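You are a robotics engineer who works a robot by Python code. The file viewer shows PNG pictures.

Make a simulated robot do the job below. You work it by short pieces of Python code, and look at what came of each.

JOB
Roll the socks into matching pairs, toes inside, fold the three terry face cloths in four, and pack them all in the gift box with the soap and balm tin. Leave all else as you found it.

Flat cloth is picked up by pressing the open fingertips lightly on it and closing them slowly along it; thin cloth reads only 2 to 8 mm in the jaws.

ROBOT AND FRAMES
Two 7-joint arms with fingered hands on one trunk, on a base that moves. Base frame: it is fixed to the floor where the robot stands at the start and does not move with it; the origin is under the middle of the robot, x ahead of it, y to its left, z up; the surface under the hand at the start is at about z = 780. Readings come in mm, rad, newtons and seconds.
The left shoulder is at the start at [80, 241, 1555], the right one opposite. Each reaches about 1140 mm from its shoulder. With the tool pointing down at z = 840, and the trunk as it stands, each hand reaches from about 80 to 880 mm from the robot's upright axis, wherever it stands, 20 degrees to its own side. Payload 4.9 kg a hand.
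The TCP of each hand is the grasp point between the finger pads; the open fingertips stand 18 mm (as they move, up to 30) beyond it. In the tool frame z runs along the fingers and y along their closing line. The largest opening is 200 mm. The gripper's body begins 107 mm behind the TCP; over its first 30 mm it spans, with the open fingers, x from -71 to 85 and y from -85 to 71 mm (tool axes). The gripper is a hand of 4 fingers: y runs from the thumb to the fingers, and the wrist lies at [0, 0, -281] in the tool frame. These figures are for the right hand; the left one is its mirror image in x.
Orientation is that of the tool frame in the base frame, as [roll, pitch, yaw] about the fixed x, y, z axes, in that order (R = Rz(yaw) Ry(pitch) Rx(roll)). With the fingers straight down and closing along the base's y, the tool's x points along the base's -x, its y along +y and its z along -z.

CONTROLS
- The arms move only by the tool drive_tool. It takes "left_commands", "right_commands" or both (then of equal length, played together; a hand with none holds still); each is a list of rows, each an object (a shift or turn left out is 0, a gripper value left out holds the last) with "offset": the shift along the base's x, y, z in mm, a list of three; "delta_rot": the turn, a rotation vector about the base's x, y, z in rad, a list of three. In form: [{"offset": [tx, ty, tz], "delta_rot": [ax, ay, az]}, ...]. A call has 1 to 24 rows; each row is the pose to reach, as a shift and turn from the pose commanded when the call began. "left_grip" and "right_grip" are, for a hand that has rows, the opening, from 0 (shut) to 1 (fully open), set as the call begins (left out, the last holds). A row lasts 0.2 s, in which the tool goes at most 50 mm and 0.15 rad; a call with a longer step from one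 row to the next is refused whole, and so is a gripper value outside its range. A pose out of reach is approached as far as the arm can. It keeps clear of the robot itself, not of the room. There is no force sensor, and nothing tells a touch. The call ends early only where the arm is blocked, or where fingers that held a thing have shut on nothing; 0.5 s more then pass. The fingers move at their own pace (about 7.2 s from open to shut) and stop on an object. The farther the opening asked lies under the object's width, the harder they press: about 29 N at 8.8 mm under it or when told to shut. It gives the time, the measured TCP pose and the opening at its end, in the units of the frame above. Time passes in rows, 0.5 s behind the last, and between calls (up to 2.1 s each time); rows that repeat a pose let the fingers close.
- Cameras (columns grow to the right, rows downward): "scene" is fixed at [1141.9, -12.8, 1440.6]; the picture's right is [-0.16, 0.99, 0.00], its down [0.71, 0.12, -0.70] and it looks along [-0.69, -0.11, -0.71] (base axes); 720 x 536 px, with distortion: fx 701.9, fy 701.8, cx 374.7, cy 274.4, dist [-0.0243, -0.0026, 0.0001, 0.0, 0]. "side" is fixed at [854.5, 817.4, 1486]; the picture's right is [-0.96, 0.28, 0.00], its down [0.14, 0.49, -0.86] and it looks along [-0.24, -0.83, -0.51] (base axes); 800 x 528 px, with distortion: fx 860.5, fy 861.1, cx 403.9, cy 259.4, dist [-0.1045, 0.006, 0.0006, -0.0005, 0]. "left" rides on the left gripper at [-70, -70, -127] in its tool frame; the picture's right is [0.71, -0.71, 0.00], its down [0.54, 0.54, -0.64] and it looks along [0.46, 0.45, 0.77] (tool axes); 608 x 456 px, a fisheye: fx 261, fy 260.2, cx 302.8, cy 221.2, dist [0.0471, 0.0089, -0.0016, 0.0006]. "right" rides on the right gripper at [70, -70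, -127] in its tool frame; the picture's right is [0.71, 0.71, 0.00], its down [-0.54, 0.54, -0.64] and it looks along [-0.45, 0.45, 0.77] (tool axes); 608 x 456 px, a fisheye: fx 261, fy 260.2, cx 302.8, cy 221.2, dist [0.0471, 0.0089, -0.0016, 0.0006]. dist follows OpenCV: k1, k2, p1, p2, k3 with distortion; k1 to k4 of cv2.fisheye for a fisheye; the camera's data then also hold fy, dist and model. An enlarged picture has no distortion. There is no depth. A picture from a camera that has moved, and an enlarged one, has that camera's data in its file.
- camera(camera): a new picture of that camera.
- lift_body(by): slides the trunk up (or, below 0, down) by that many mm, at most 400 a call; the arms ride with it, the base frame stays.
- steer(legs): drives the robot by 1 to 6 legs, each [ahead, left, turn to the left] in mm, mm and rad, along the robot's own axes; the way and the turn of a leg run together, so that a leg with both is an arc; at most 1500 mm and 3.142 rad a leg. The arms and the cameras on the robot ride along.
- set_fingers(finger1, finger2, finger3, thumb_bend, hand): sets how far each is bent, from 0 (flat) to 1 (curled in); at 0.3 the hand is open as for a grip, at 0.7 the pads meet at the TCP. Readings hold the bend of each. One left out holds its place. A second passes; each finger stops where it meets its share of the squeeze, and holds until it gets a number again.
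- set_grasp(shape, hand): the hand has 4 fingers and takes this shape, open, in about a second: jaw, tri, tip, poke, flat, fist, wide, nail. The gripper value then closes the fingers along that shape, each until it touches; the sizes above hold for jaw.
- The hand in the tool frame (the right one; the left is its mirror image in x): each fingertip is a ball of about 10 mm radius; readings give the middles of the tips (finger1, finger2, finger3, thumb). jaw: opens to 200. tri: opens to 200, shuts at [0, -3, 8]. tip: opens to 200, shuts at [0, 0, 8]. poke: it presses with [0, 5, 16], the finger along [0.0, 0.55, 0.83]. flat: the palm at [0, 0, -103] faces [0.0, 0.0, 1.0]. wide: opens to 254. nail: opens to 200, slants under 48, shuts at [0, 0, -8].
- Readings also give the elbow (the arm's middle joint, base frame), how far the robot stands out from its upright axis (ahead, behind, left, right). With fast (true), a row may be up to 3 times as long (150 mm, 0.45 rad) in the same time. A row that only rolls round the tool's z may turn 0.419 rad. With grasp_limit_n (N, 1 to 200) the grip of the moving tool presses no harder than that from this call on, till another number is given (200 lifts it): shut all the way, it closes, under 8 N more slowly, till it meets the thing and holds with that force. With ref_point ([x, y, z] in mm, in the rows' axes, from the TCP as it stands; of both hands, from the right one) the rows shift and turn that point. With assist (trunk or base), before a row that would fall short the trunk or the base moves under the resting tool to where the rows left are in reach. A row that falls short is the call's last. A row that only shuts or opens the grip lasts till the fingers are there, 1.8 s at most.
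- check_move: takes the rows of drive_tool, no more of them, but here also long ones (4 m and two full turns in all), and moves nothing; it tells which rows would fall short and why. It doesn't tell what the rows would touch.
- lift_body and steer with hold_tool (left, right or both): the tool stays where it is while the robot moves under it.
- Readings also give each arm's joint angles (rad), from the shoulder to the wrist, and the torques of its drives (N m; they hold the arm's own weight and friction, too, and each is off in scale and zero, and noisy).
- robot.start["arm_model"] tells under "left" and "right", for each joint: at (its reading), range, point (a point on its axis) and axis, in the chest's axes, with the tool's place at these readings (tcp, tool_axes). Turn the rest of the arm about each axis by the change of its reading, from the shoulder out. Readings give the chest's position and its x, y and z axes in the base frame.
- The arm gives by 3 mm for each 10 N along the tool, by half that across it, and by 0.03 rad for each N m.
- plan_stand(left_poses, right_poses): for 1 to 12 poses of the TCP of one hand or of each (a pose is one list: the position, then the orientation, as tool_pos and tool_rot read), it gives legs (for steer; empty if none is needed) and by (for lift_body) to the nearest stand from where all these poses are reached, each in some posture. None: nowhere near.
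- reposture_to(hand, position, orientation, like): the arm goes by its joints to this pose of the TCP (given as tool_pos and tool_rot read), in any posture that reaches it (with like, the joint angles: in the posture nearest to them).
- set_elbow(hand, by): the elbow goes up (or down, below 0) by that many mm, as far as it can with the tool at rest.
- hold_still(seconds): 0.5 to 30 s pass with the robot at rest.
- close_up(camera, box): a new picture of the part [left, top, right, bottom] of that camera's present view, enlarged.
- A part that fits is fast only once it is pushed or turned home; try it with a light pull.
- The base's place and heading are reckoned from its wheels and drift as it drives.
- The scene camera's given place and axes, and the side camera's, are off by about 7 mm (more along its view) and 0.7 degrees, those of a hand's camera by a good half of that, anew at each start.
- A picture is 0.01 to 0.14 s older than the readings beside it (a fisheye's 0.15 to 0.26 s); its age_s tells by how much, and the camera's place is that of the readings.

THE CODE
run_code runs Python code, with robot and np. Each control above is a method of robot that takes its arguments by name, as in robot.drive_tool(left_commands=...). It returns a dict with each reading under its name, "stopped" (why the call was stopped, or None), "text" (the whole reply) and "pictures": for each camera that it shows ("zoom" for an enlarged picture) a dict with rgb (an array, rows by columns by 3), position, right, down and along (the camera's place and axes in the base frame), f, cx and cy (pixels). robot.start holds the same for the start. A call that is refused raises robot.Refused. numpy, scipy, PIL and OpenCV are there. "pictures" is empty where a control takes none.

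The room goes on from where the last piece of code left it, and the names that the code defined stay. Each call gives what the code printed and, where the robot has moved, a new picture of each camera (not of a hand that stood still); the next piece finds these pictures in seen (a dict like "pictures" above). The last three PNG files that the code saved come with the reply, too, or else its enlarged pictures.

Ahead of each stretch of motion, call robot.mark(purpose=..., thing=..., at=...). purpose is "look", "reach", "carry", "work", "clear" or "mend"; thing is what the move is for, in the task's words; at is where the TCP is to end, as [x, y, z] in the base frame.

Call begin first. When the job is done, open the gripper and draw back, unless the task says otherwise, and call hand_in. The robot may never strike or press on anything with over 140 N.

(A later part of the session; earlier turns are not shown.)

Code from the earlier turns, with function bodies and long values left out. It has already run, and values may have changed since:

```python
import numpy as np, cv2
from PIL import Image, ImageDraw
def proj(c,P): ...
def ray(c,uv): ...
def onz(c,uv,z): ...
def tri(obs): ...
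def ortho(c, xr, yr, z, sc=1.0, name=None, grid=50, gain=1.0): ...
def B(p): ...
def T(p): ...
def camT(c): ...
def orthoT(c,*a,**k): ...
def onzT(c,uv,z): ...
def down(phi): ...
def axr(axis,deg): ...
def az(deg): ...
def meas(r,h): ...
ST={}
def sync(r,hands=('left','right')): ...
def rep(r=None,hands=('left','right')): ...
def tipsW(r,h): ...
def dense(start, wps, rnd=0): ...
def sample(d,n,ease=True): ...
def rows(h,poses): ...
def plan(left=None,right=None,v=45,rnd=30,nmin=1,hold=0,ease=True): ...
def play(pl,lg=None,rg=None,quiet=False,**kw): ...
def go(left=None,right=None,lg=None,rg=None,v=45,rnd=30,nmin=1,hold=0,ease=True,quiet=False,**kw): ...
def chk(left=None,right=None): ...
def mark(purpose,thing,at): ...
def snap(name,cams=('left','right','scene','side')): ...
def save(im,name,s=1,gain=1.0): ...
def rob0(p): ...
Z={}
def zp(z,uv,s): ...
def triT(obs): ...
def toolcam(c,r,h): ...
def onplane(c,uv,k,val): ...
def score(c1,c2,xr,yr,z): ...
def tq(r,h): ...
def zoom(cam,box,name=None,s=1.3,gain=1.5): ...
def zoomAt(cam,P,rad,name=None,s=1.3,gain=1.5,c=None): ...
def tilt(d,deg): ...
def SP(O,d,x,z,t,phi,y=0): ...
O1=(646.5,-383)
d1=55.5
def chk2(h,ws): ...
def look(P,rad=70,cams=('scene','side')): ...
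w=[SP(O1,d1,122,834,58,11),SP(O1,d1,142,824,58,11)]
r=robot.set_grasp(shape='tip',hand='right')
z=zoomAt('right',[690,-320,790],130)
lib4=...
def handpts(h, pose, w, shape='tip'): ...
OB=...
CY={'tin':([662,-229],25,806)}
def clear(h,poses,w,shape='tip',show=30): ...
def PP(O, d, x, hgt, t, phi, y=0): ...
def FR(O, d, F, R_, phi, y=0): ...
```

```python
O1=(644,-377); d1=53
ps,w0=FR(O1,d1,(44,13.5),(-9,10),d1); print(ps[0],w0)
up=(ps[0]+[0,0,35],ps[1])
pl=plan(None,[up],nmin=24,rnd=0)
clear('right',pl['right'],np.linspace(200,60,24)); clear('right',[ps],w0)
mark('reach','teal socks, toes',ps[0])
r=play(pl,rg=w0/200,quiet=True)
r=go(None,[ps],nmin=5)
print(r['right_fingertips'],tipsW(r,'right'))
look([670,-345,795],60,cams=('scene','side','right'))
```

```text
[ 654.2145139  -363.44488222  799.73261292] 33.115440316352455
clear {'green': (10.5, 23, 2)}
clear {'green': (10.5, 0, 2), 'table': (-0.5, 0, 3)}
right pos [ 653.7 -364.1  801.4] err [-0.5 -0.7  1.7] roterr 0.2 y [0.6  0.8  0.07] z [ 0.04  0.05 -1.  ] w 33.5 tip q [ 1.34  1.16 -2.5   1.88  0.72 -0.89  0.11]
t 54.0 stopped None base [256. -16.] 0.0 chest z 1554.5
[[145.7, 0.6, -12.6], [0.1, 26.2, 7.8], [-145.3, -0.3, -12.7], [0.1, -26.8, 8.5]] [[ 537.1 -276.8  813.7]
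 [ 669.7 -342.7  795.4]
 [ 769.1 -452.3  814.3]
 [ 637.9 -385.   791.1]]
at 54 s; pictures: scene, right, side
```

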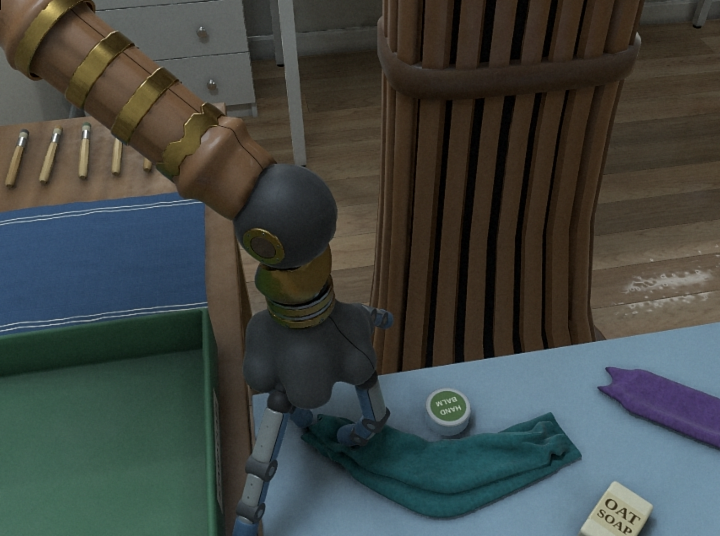

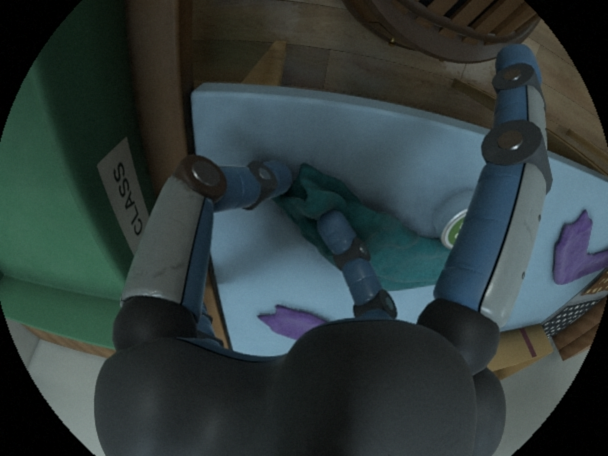

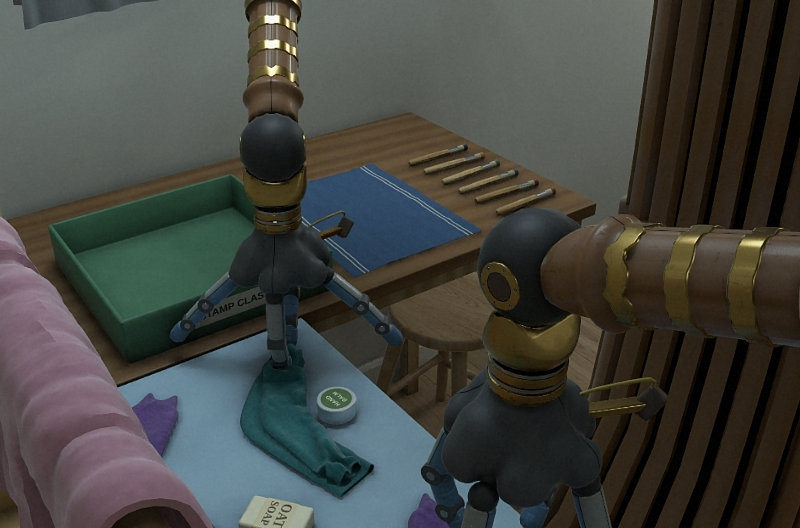

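View /workdir/runs/start0/look.png

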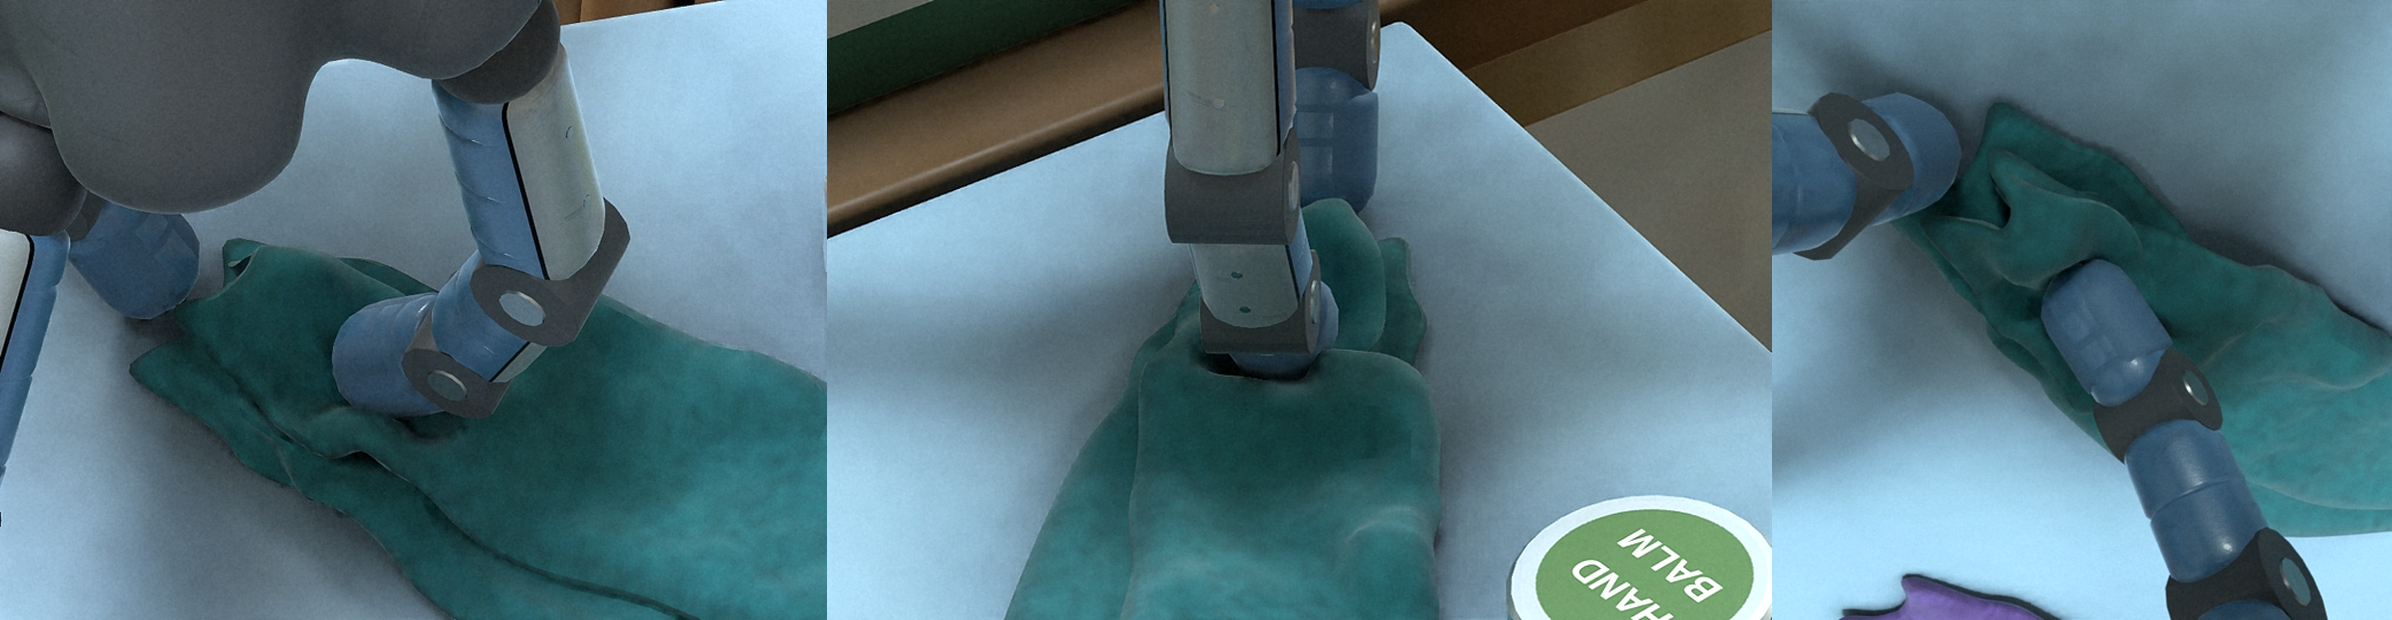

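```python
def look(P,rad=70,cams=('scene','side'),H=620,gain=1.6):
    ims=[]
    for c in cams:
        z=zoomAt(c,P,rad); im=np.clip(z['rgb']*gain,0,255).astype(np.uint8); k=H/im.shape[0]
        im=cv2.resize(im,None,fx=k,fy=k,interpolation=cv2.INTER_AREA if k<1 else cv2.INTER_CUBIC)[:H]; o=(im.shape[1]-H)//2
        ims.append(im[:,o:o+H]); Z[c]=z; Z[c+'_k']=(k,o)
    Image.fromarray(np.concatenate(ims,1)).save('look.png')
ps,w1=FR(O1,d1,(44,13.3),(21,10.3),d1)
r=go(None,[ps],rg=0,nmin=6,hold=2,ease=False,rnd=0)
print(r['right_fingertips'],tipsW(r,'right'))
look([670,-345,795],60,cams=('scene','side','right'))
```

```text
right pos [ 661.6 -353.   802.9] err [-1.4 -1.1  3.2] roterr 0.2 y [0.6  0.79 0.13] z [ 0.08  0.1  -0.99] w 0.0 tip q [ 1.36  1.15 -2.49  1.88  0.72 -0.84  0.1 ]
t 56.1 stopped None base [256. -16.] 0.0 chest z 1554.4
[[139.6, -0.3, -9.2], [-1.3, 11.3, 10.6], [-139.9, 0.6, -7.7], [0.4, -9.4, 10.4]] [[ 549.3 -269.9  812. ]
 [ 670.2 -343.8  793.8]
 [ 772.9 -437.7  810.6]
 [ 656.4 -359.1  791.4]]
at 56 s; pictures: scene, right, side, look.png
```

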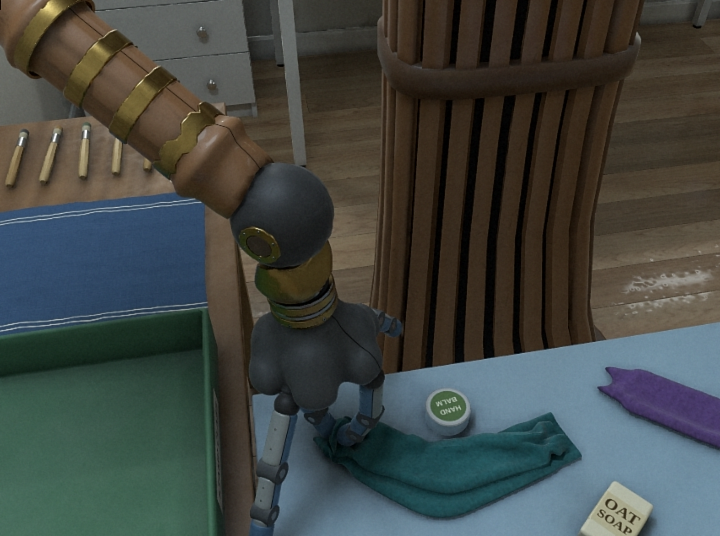

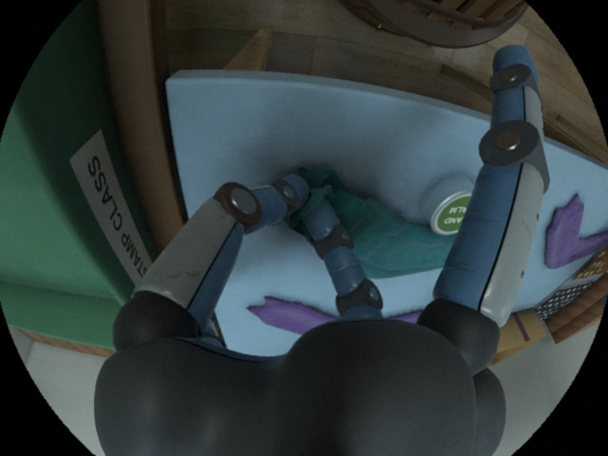

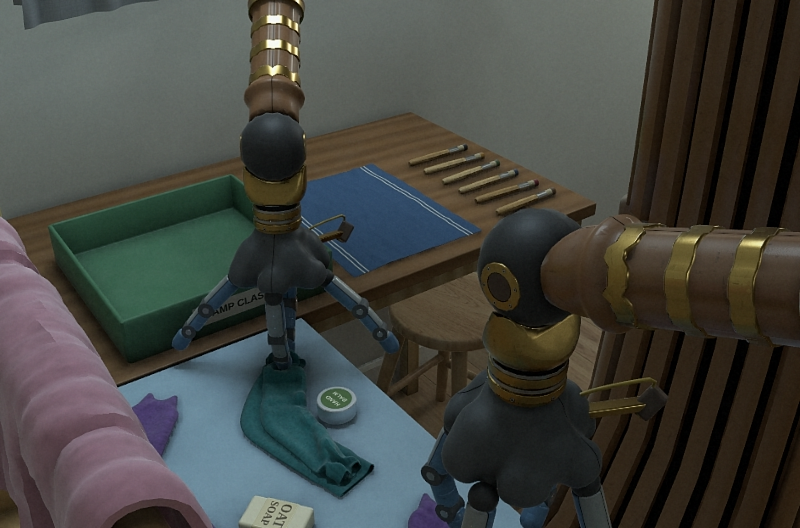

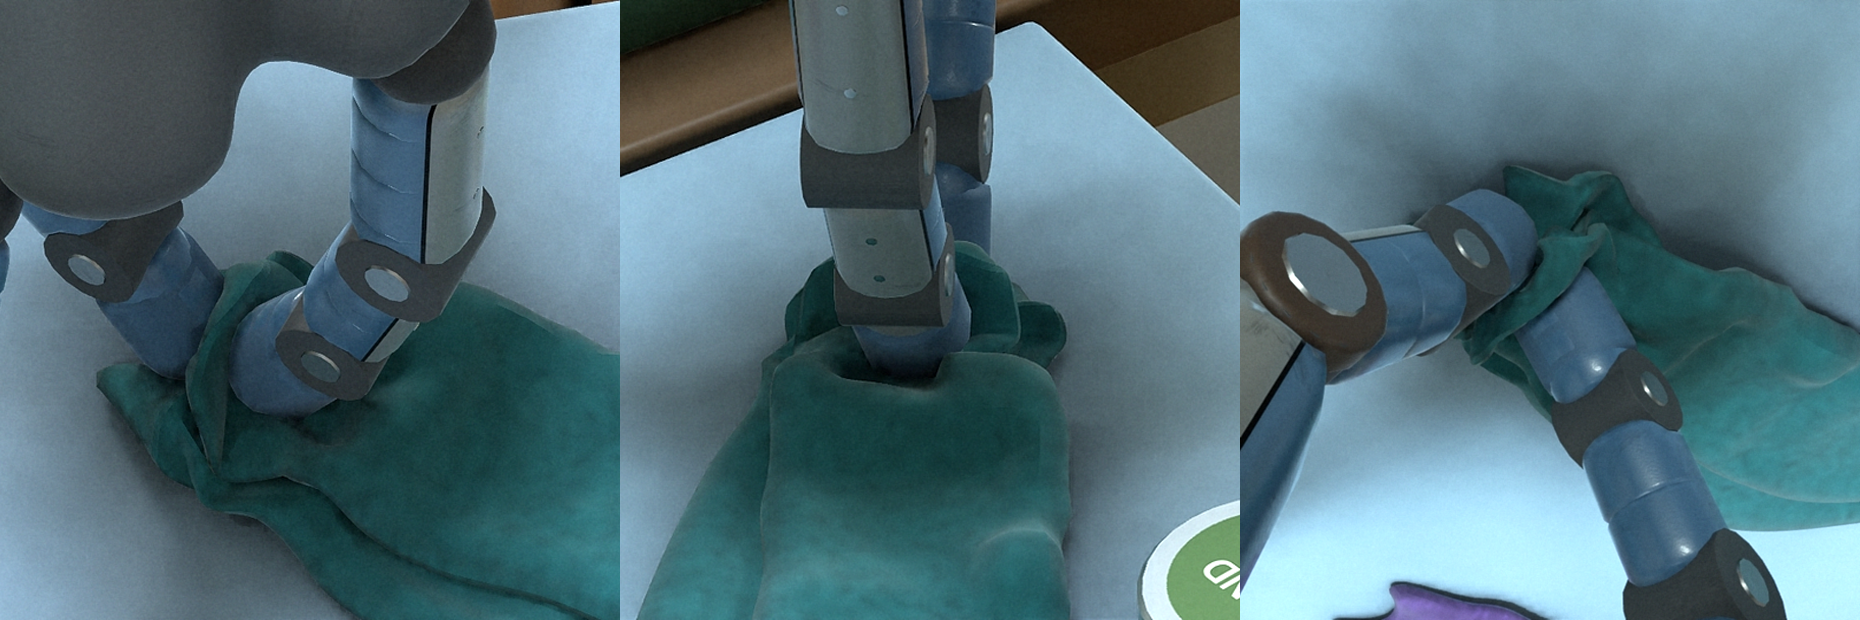

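```python
w=[PP(O1,d1,40,28,12,d1),PP(O1,d1,56,38,36,d1),PP(O1,d1,72,32,57,d1)]
chk2('right',w); pl=plan(None,w,v=40,rnd=15); clear('right',pl['right'],0)
mark('work','teal socks, roll',w[-1][0])
r=play(pl)
look([680,-330,800],60,cams=('scene','right'),H=800)
```

```text
right ['every row is in reach']
clear {'green': (23.5, 0, 2), 'tin': (26.7, 10, 0), 'table': (2.7, 10, 1)}
right pos [ 690.8 -313.8  816.4] err [-0.6  0.4  0. ] roterr 0.4 y [ 0.33  0.43 -0.84] z [-0.51 -0.67 -0.54] w 0.0 tip q [ 0.42  0.92 -2.17  1.1   1.23 -1.81  0.12]
t 58.8 stopped None base [257. -16.] 0.0 chest z 1555.6
at 59 s; pictures: scene, right, side, look.png
```

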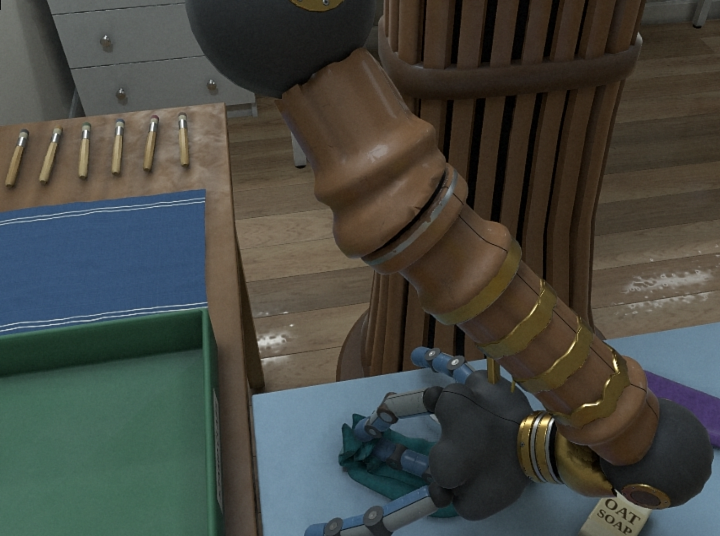

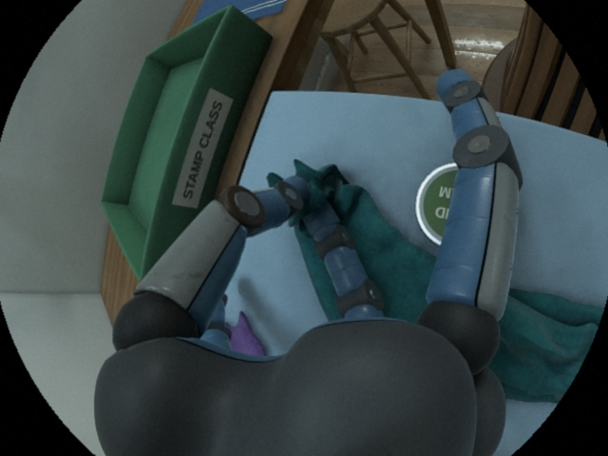

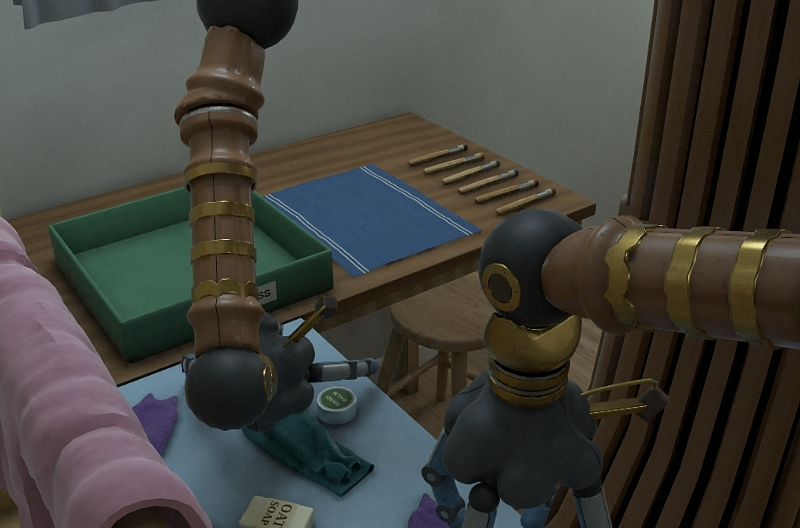

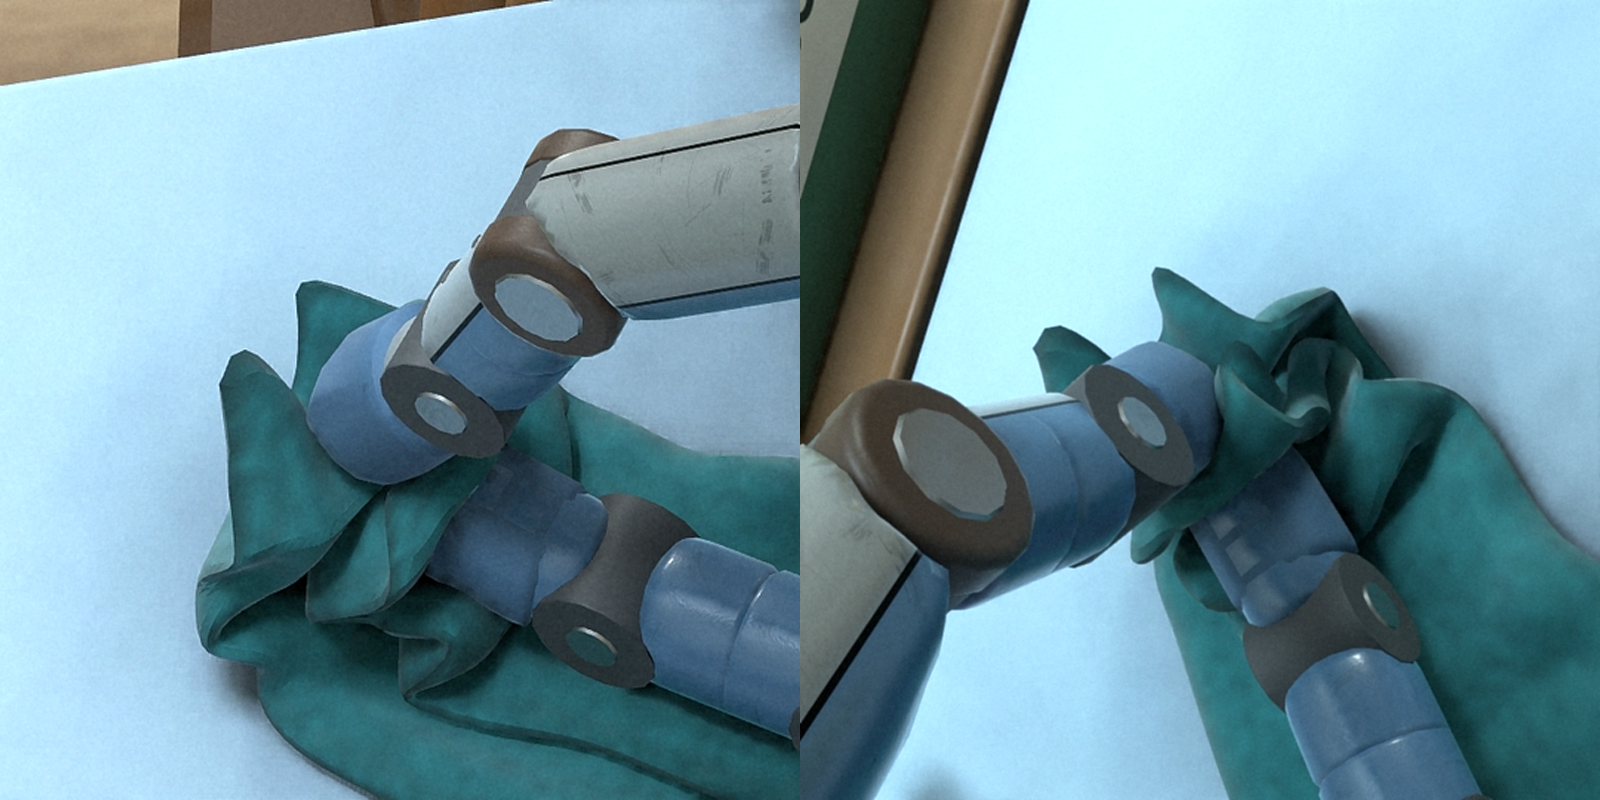

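```python
w=[PP(O1,d1,90,30,57,d1)]
w2=[PP(O1,d1,128,35,55,d1),PP(O1,d1,140,75,30,d1),PP(O1,d1,110,95,0,d1)]
chk2('right',w+w2)
r=go(None,w,v=8,quiet=True)
mark('clear','teal socks, roll',w2[-1][0])
pl=plan(None,w2[:1],v=7,ease=False); pl['right']=[ST['right']]*1+pl['right']; clear('right',pl['right'],13)
r=play(pl,rg=13/200,quiet=True)
r=go(None,w2[1:],rg=45/200,v=42,rnd=25)
look([690,-315,800],65,cams=('scene','side','right'))
```

```text
right ['every row is in reach']
clear {'soap': (22.1, 6, 1), 'tin': (24.6, 0, 0), 'table': (-2.3, 0, 1)}
right pos [ 708.8 -289.5  883.4] err [-1.4 -0.3  0.4] roterr 0.1 y [ 0.6  0.8 -0. ] z [-0. -0. -1.] w 45.6 tip q [ 1.17  1.15 -2.29  1.99  0.84 -1.18  0.21]
t 67.9 stopped None base [256. -16.] 0.0 chest z 1555.7
at 68 s; pictures: scene, right, side, look.png
```

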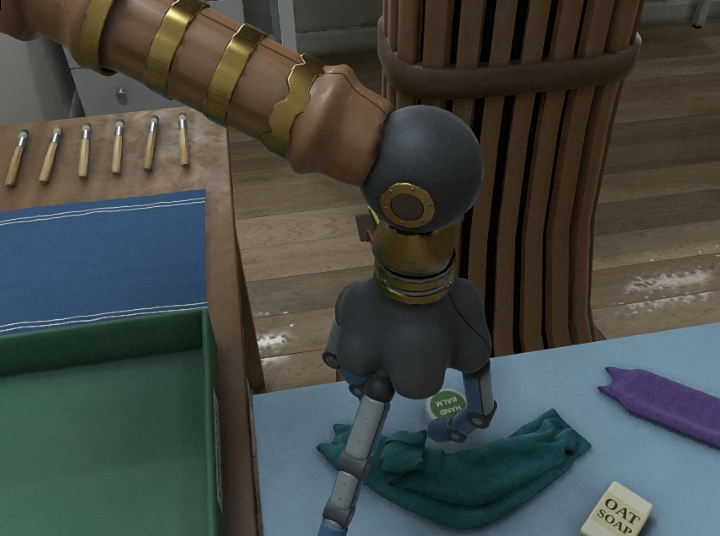

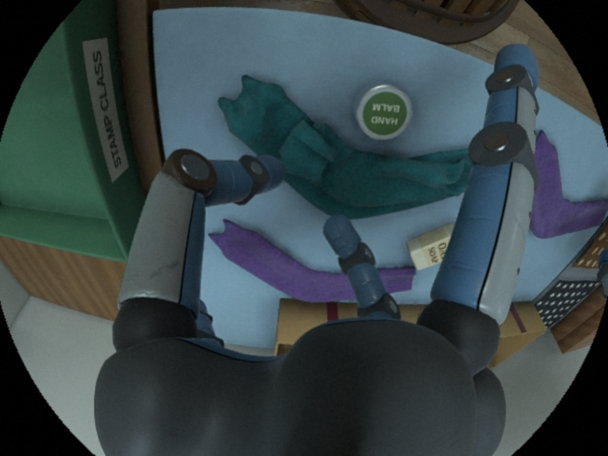

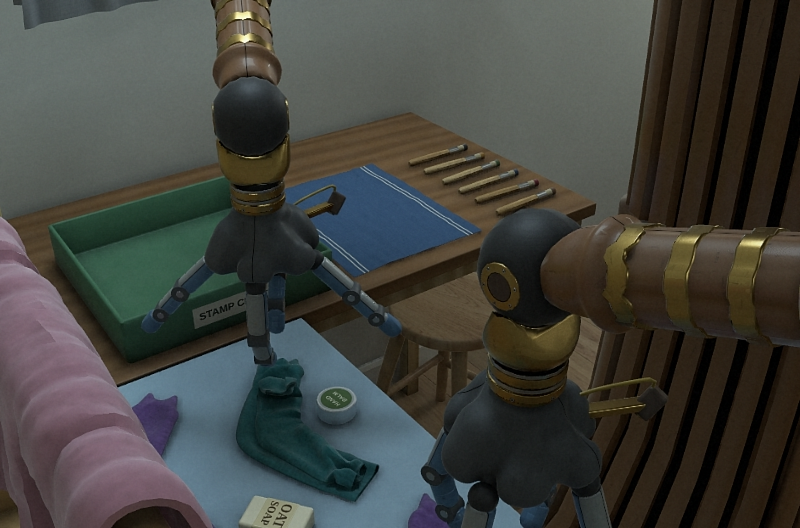

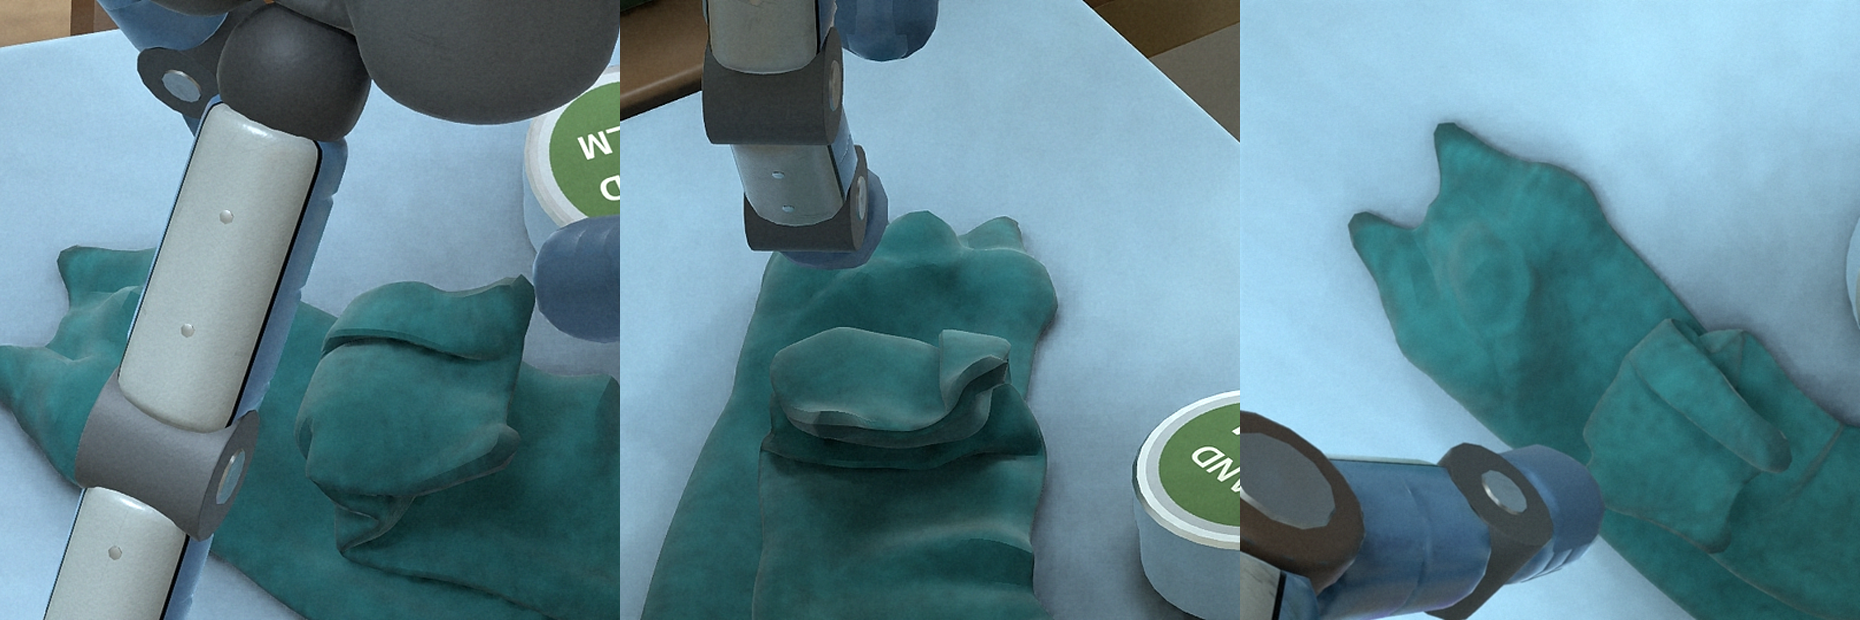

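```python
z=zoomAt('right',[700,-290,790],150)
orthoT(z,(600,820),(-420,-130),786,3.5,'a.png',25,1.7)
look([700,-290,805],50,cams=('left',),H=700)
```

```text
at 68 s; pictures: a.png, look.png
```

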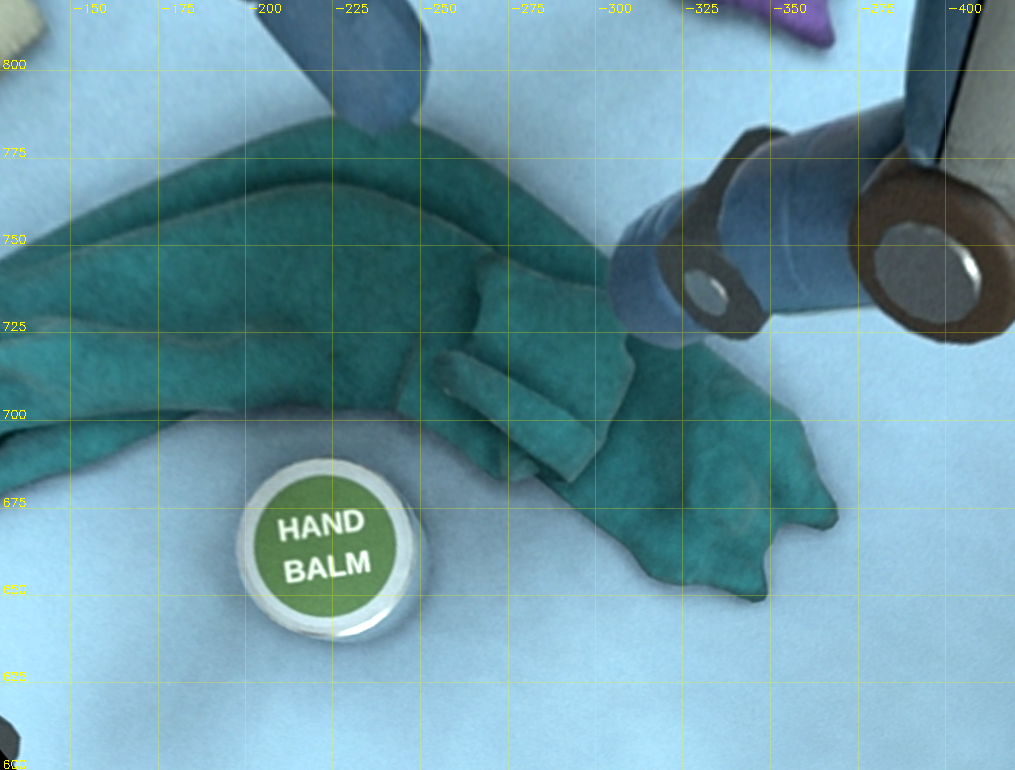

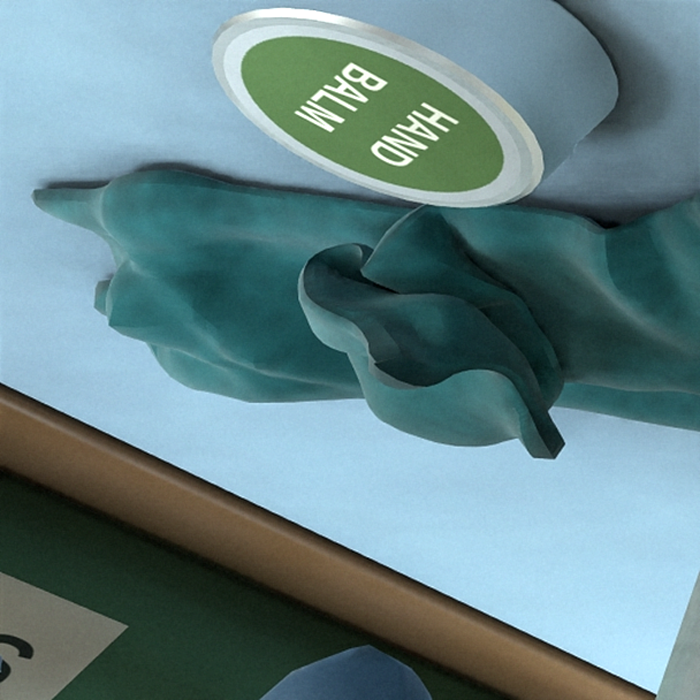

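```python
O1=(659.5,-358); d1=52
ps,w0=FR(O1,d1,(42,12.5),(-6,10.3),d1); print(ps[0],w0)
up=(ps[0]+[0,0,35],ps[1])
mark('mend','teal socks, lower toe',ps[0])
r=go(None,[(ps[0]+[12,15,65],ps[1]),up,ps],rg=w0/200,v=22,rnd=20)
ps,w1=FR(O1,d1,(42,13),(20,11.5),d1)
r=go(None,[ps],rg=0,nmin=5,hold=2,ease=False,rnd=0)
print(r['right_fingertips'])
w=[PP(O1,d1,42,34,12,d1),PP(O1,d1,72,58,34,d1),PP(O1,d1,105,56,46,d1),PP(O1,d1,130,42,46,d1)]
pl=plan(None,w,v=30,rnd=15); clear('right',pl['right'],0)
r=play(pl)
look([720,-285,805],60,cams=('scene','right','left'))
```

```text
[ 670.35640075 -344.1044407   799.39161044] 28.050390216937885
right pos [ 668.8 -345.1  800.5] err [-1.6 -1.   1.1] roterr 0.2 y [0.61 0.79 0.04] z [ 0.03  0.04 -1.  ] w 28.1 tip q [ 1.31  1.1  -2.44  1.86  0.73 -0.97  0.11]
t 69.7 stopped None base [257. -16.] 0.0 chest z 1555.9
right pos [ 677.3 -334.6  803.1] err [-1.  -0.6  2.9] roterr 0.2 y [0.61 0.79 0.07] z [ 0.04  0.05 -1.  ] w 0.0 tip q [ 1.3   1.1  -2.44  1.87  0.73 -0.96  0.12]
t 71.6 stopped None base [256. -16.] 0.0 chest z 1553.9
[[139.1, -0.1, -8.1], [-0.7, 9.5, 10.7], [-140.6, 0.5, -8.3], [0.4, -10.6, 9.8]]
clear {'table': (5.2, 0, 3)}
right pos [ 742.  -250.7  827.8] err [-1.1  0.3  0.2] roterr 0.2 y [ 0.43  0.55 -0.72] z [-0.44 -0.57 -0.69] w 0.0 tip q [ 0.4   0.95 -2.05  1.16  1.2  -1.75  0.14]
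t 74.6 stopped None base [256. -16.] 0.0 chest z 1555.1
at 75 s; pictures: scene, right, side, look.png
```

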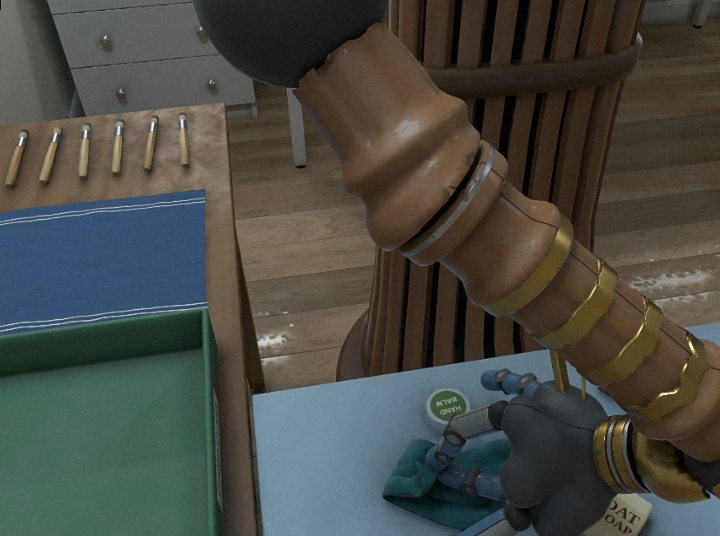

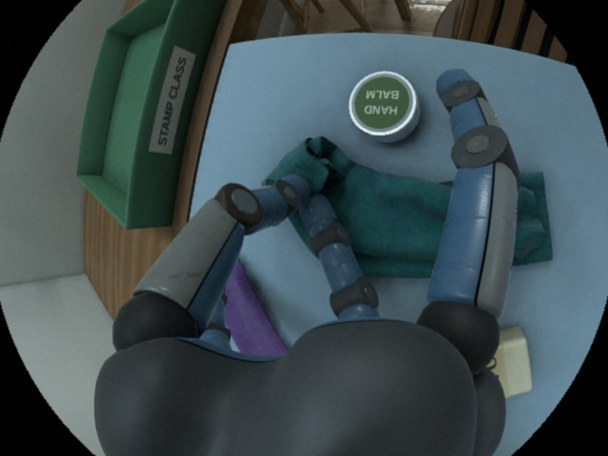

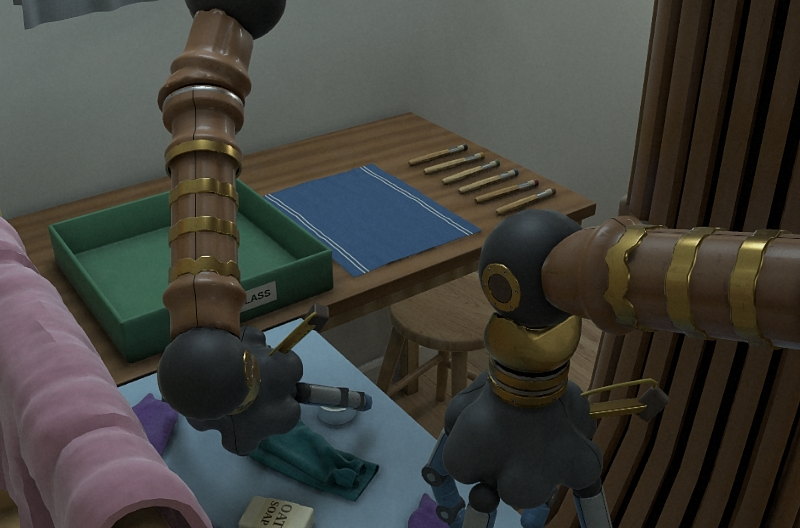

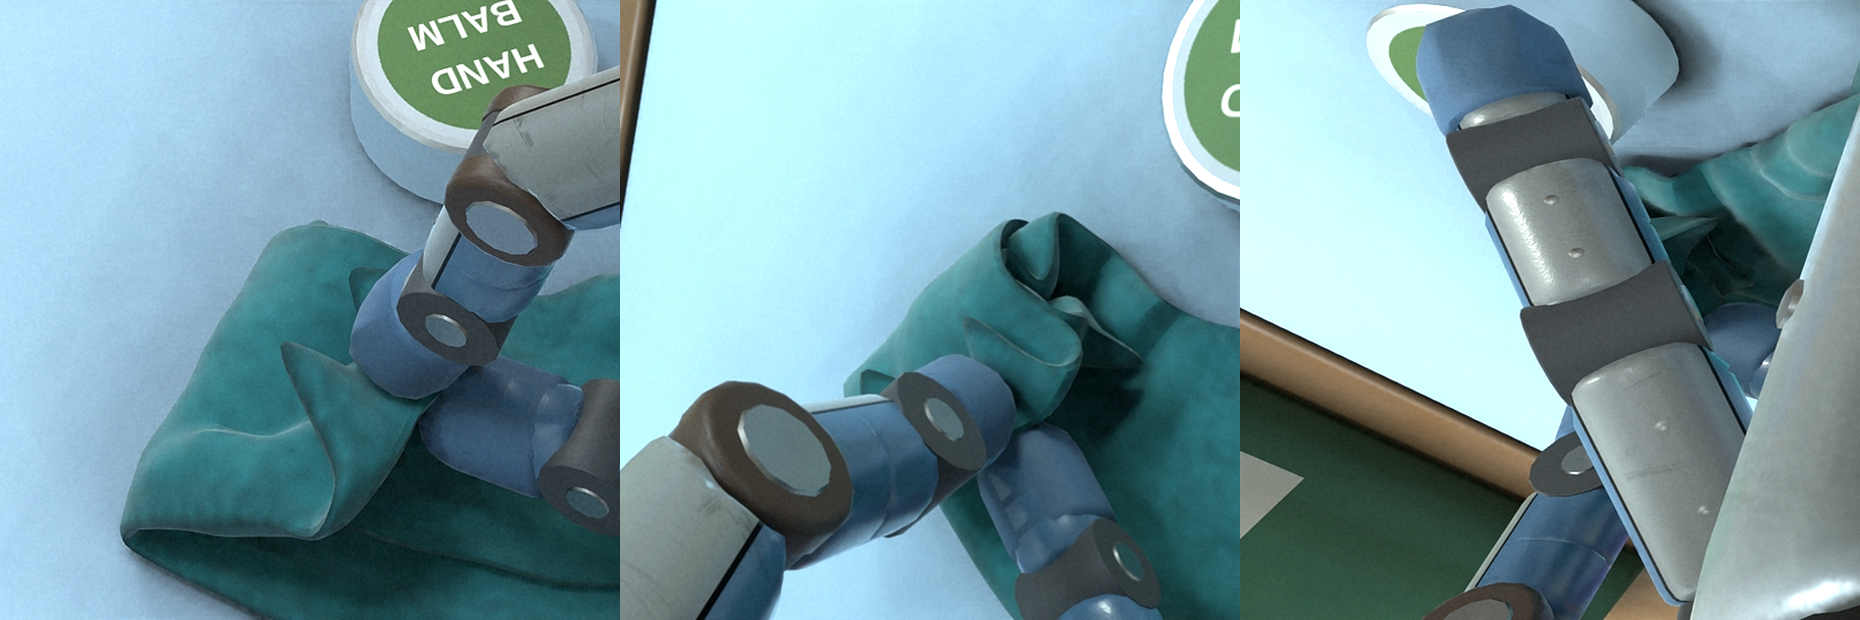

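```python
r=go(None,[PP(O1,d1,134,36,42,d1)],nmin=2,quiet=True)
w2=[PP(O1,d1,137,41,42,d1),PP(O1,d1,158,47,40,d1),PP(O1,d1,160,85,20,d1),PP(O1,d1,130,100,-5,d1)]
mark('clear','teal socks, roll',w2[-1][0])
pl=plan(None,w2[:2],v=6,ease=False,rnd=0); clear('right',pl['right'],16)
r=play(pl,rg=16/200,quiet=True)
r=go(None,w2[2:],rg=40/200,v=42,rnd=25)
look([725,-270,800],60,cams=('scene','side','left'))
z=zoomAt('right',[720,-250,790],150)
orthoT(z,(620,840),(-380,-80),795,3.5,'a.png',25,1.7)
```

```text
clear {'soap': (23.9, 4, 1), 'table': (18.1, 0, 1)}
right pos [ 737.4 -257.2  888.2] err [-1.7 -1.1  0.2] roterr 0.1 y [0.61 0.79 0.09] z [ 0.05  0.07 -1.  ] w 39.8 tip q [ 1.18  1.09 -2.23  1.98  0.81 -1.16  0.19]
t 80.3 stopped None base [257. -16.] 0.0 chest z 1555.4
at 80 s; pictures: scene, right, side, look.png, a.png
```

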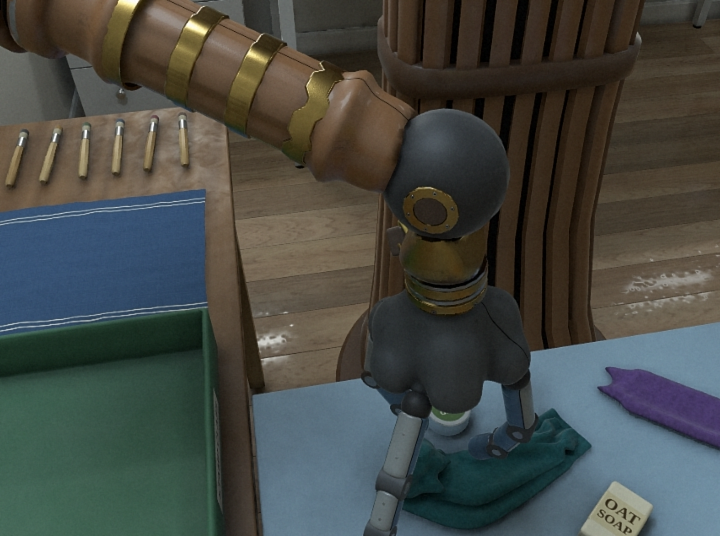

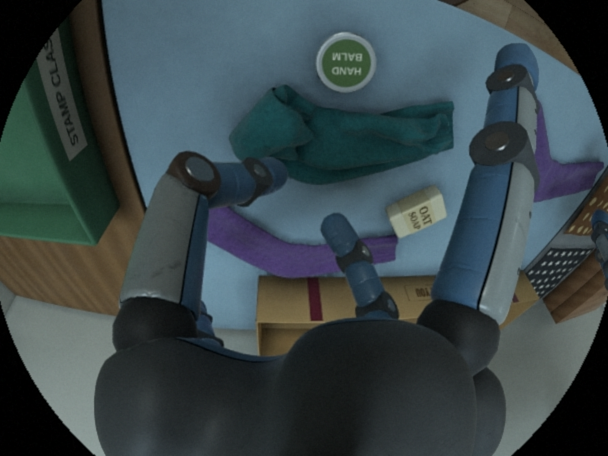

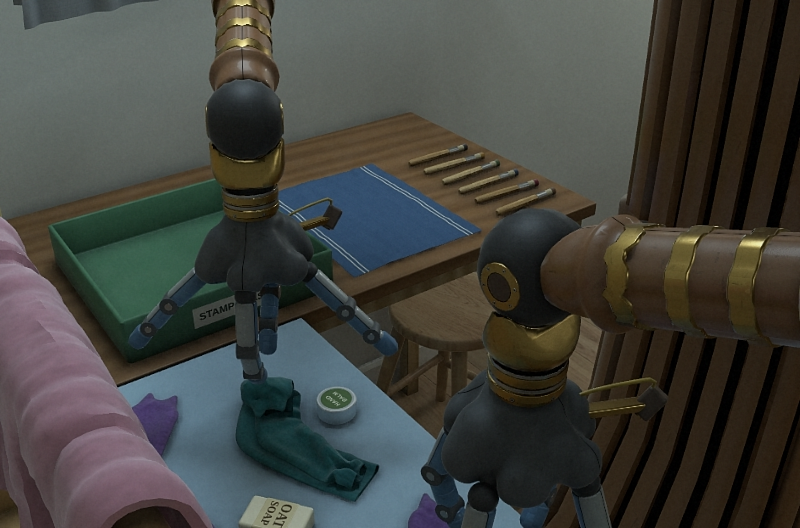

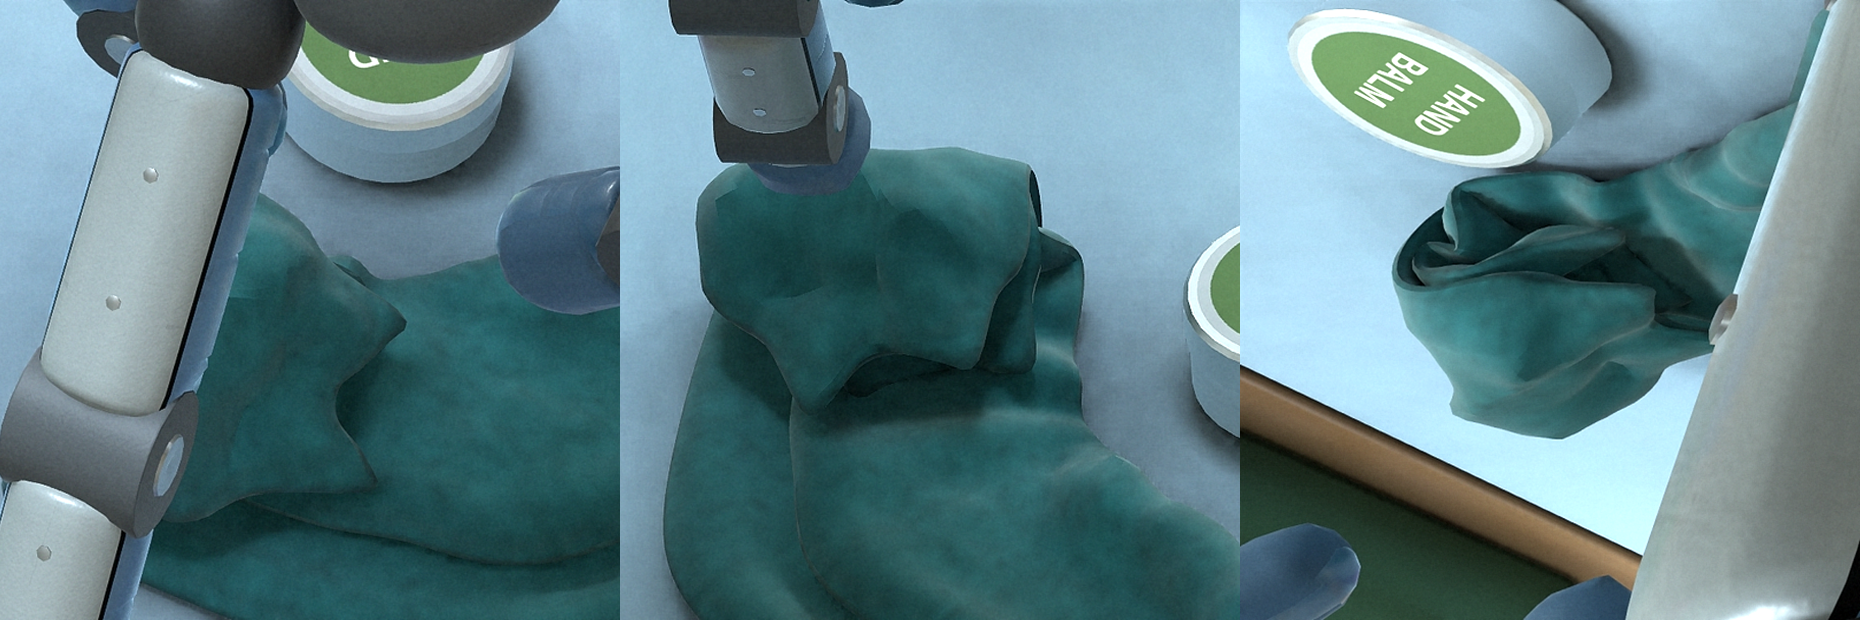

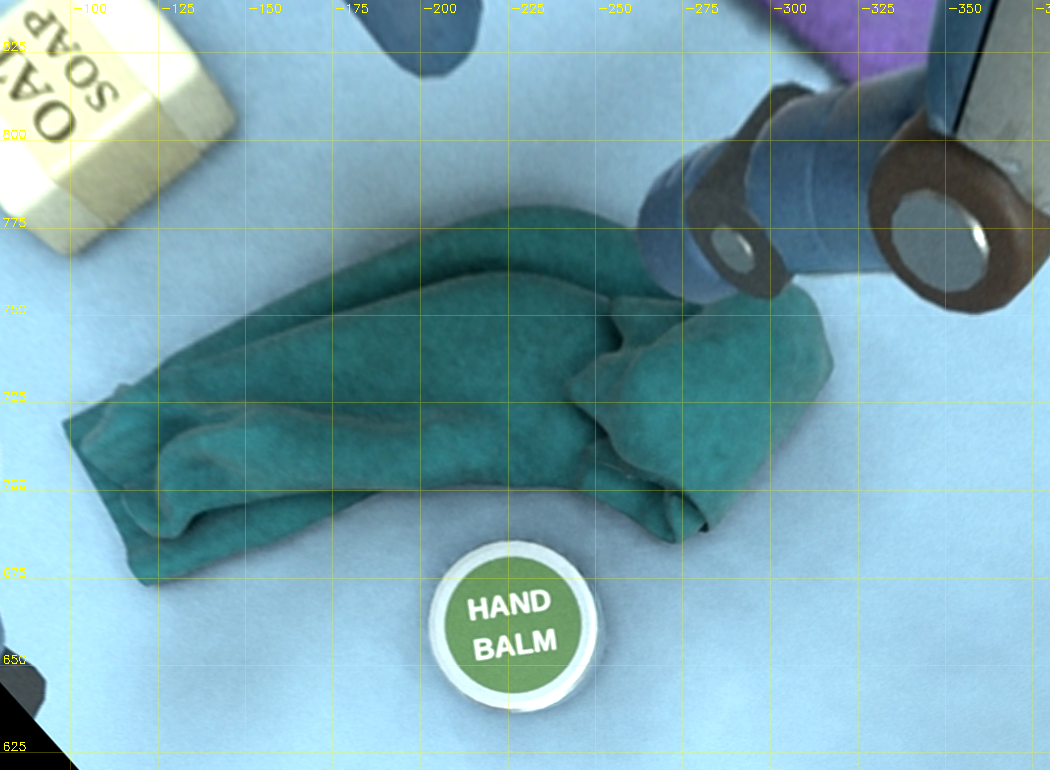

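```python
O1=(714,-300); d1=55
def PQ(u,v,h,d,t,phi=None): return PP((u,v),d,0,h,t,d if phi is None else phi)
a0,w0=FR(O1,d1,(46,21),(-13,11.5),d1); a1,w1=FR(O1,d1,(43,17.5),(18,13),d1)
w=[PQ(734,-271,40,60,8),PQ(737,-245,56,78,32),PQ(738,-214,40,93,47)]
print(a0[0],w0,a1[0],w1)
clear('right',[a0,a1],[w0,w1]); 
r=robot.check_move(left_commands=rows('left',[(np.array([700,260,910.]),down(-75))]*5),right_commands=rows('right',[a0,a1]+w)); print(r['text'])
clear('right',w,5)
```

```text
[ 722.73456248 -287.52575201  804.14826811] 39.7599364122821 [ 730.68119503 -276.17678457  803.12346659] 5.401771591761076
clear {'tin': (23.0, 1, 0), 'table': (1.0, 0, 3)}
every row is in reach
left fingertips at the last pose, as now bent (base frame): [[539.0, 454.0, 902.0], [597.0, 443.0, 903.0], [608.0, 501.0, 903.0], [550.0, 512.0, 901.0]]
right fingertips at the last pose, as now bent (base frame): [[626.0, 1.0, 834.0], [759.0, 62.0, 798.0], [896.0, 113.0, 835.0], [774.0, 24.0, 842.0]]
clear {'table': (17.8, 2, 1)}
at 80 s; pictures: scene, side
```

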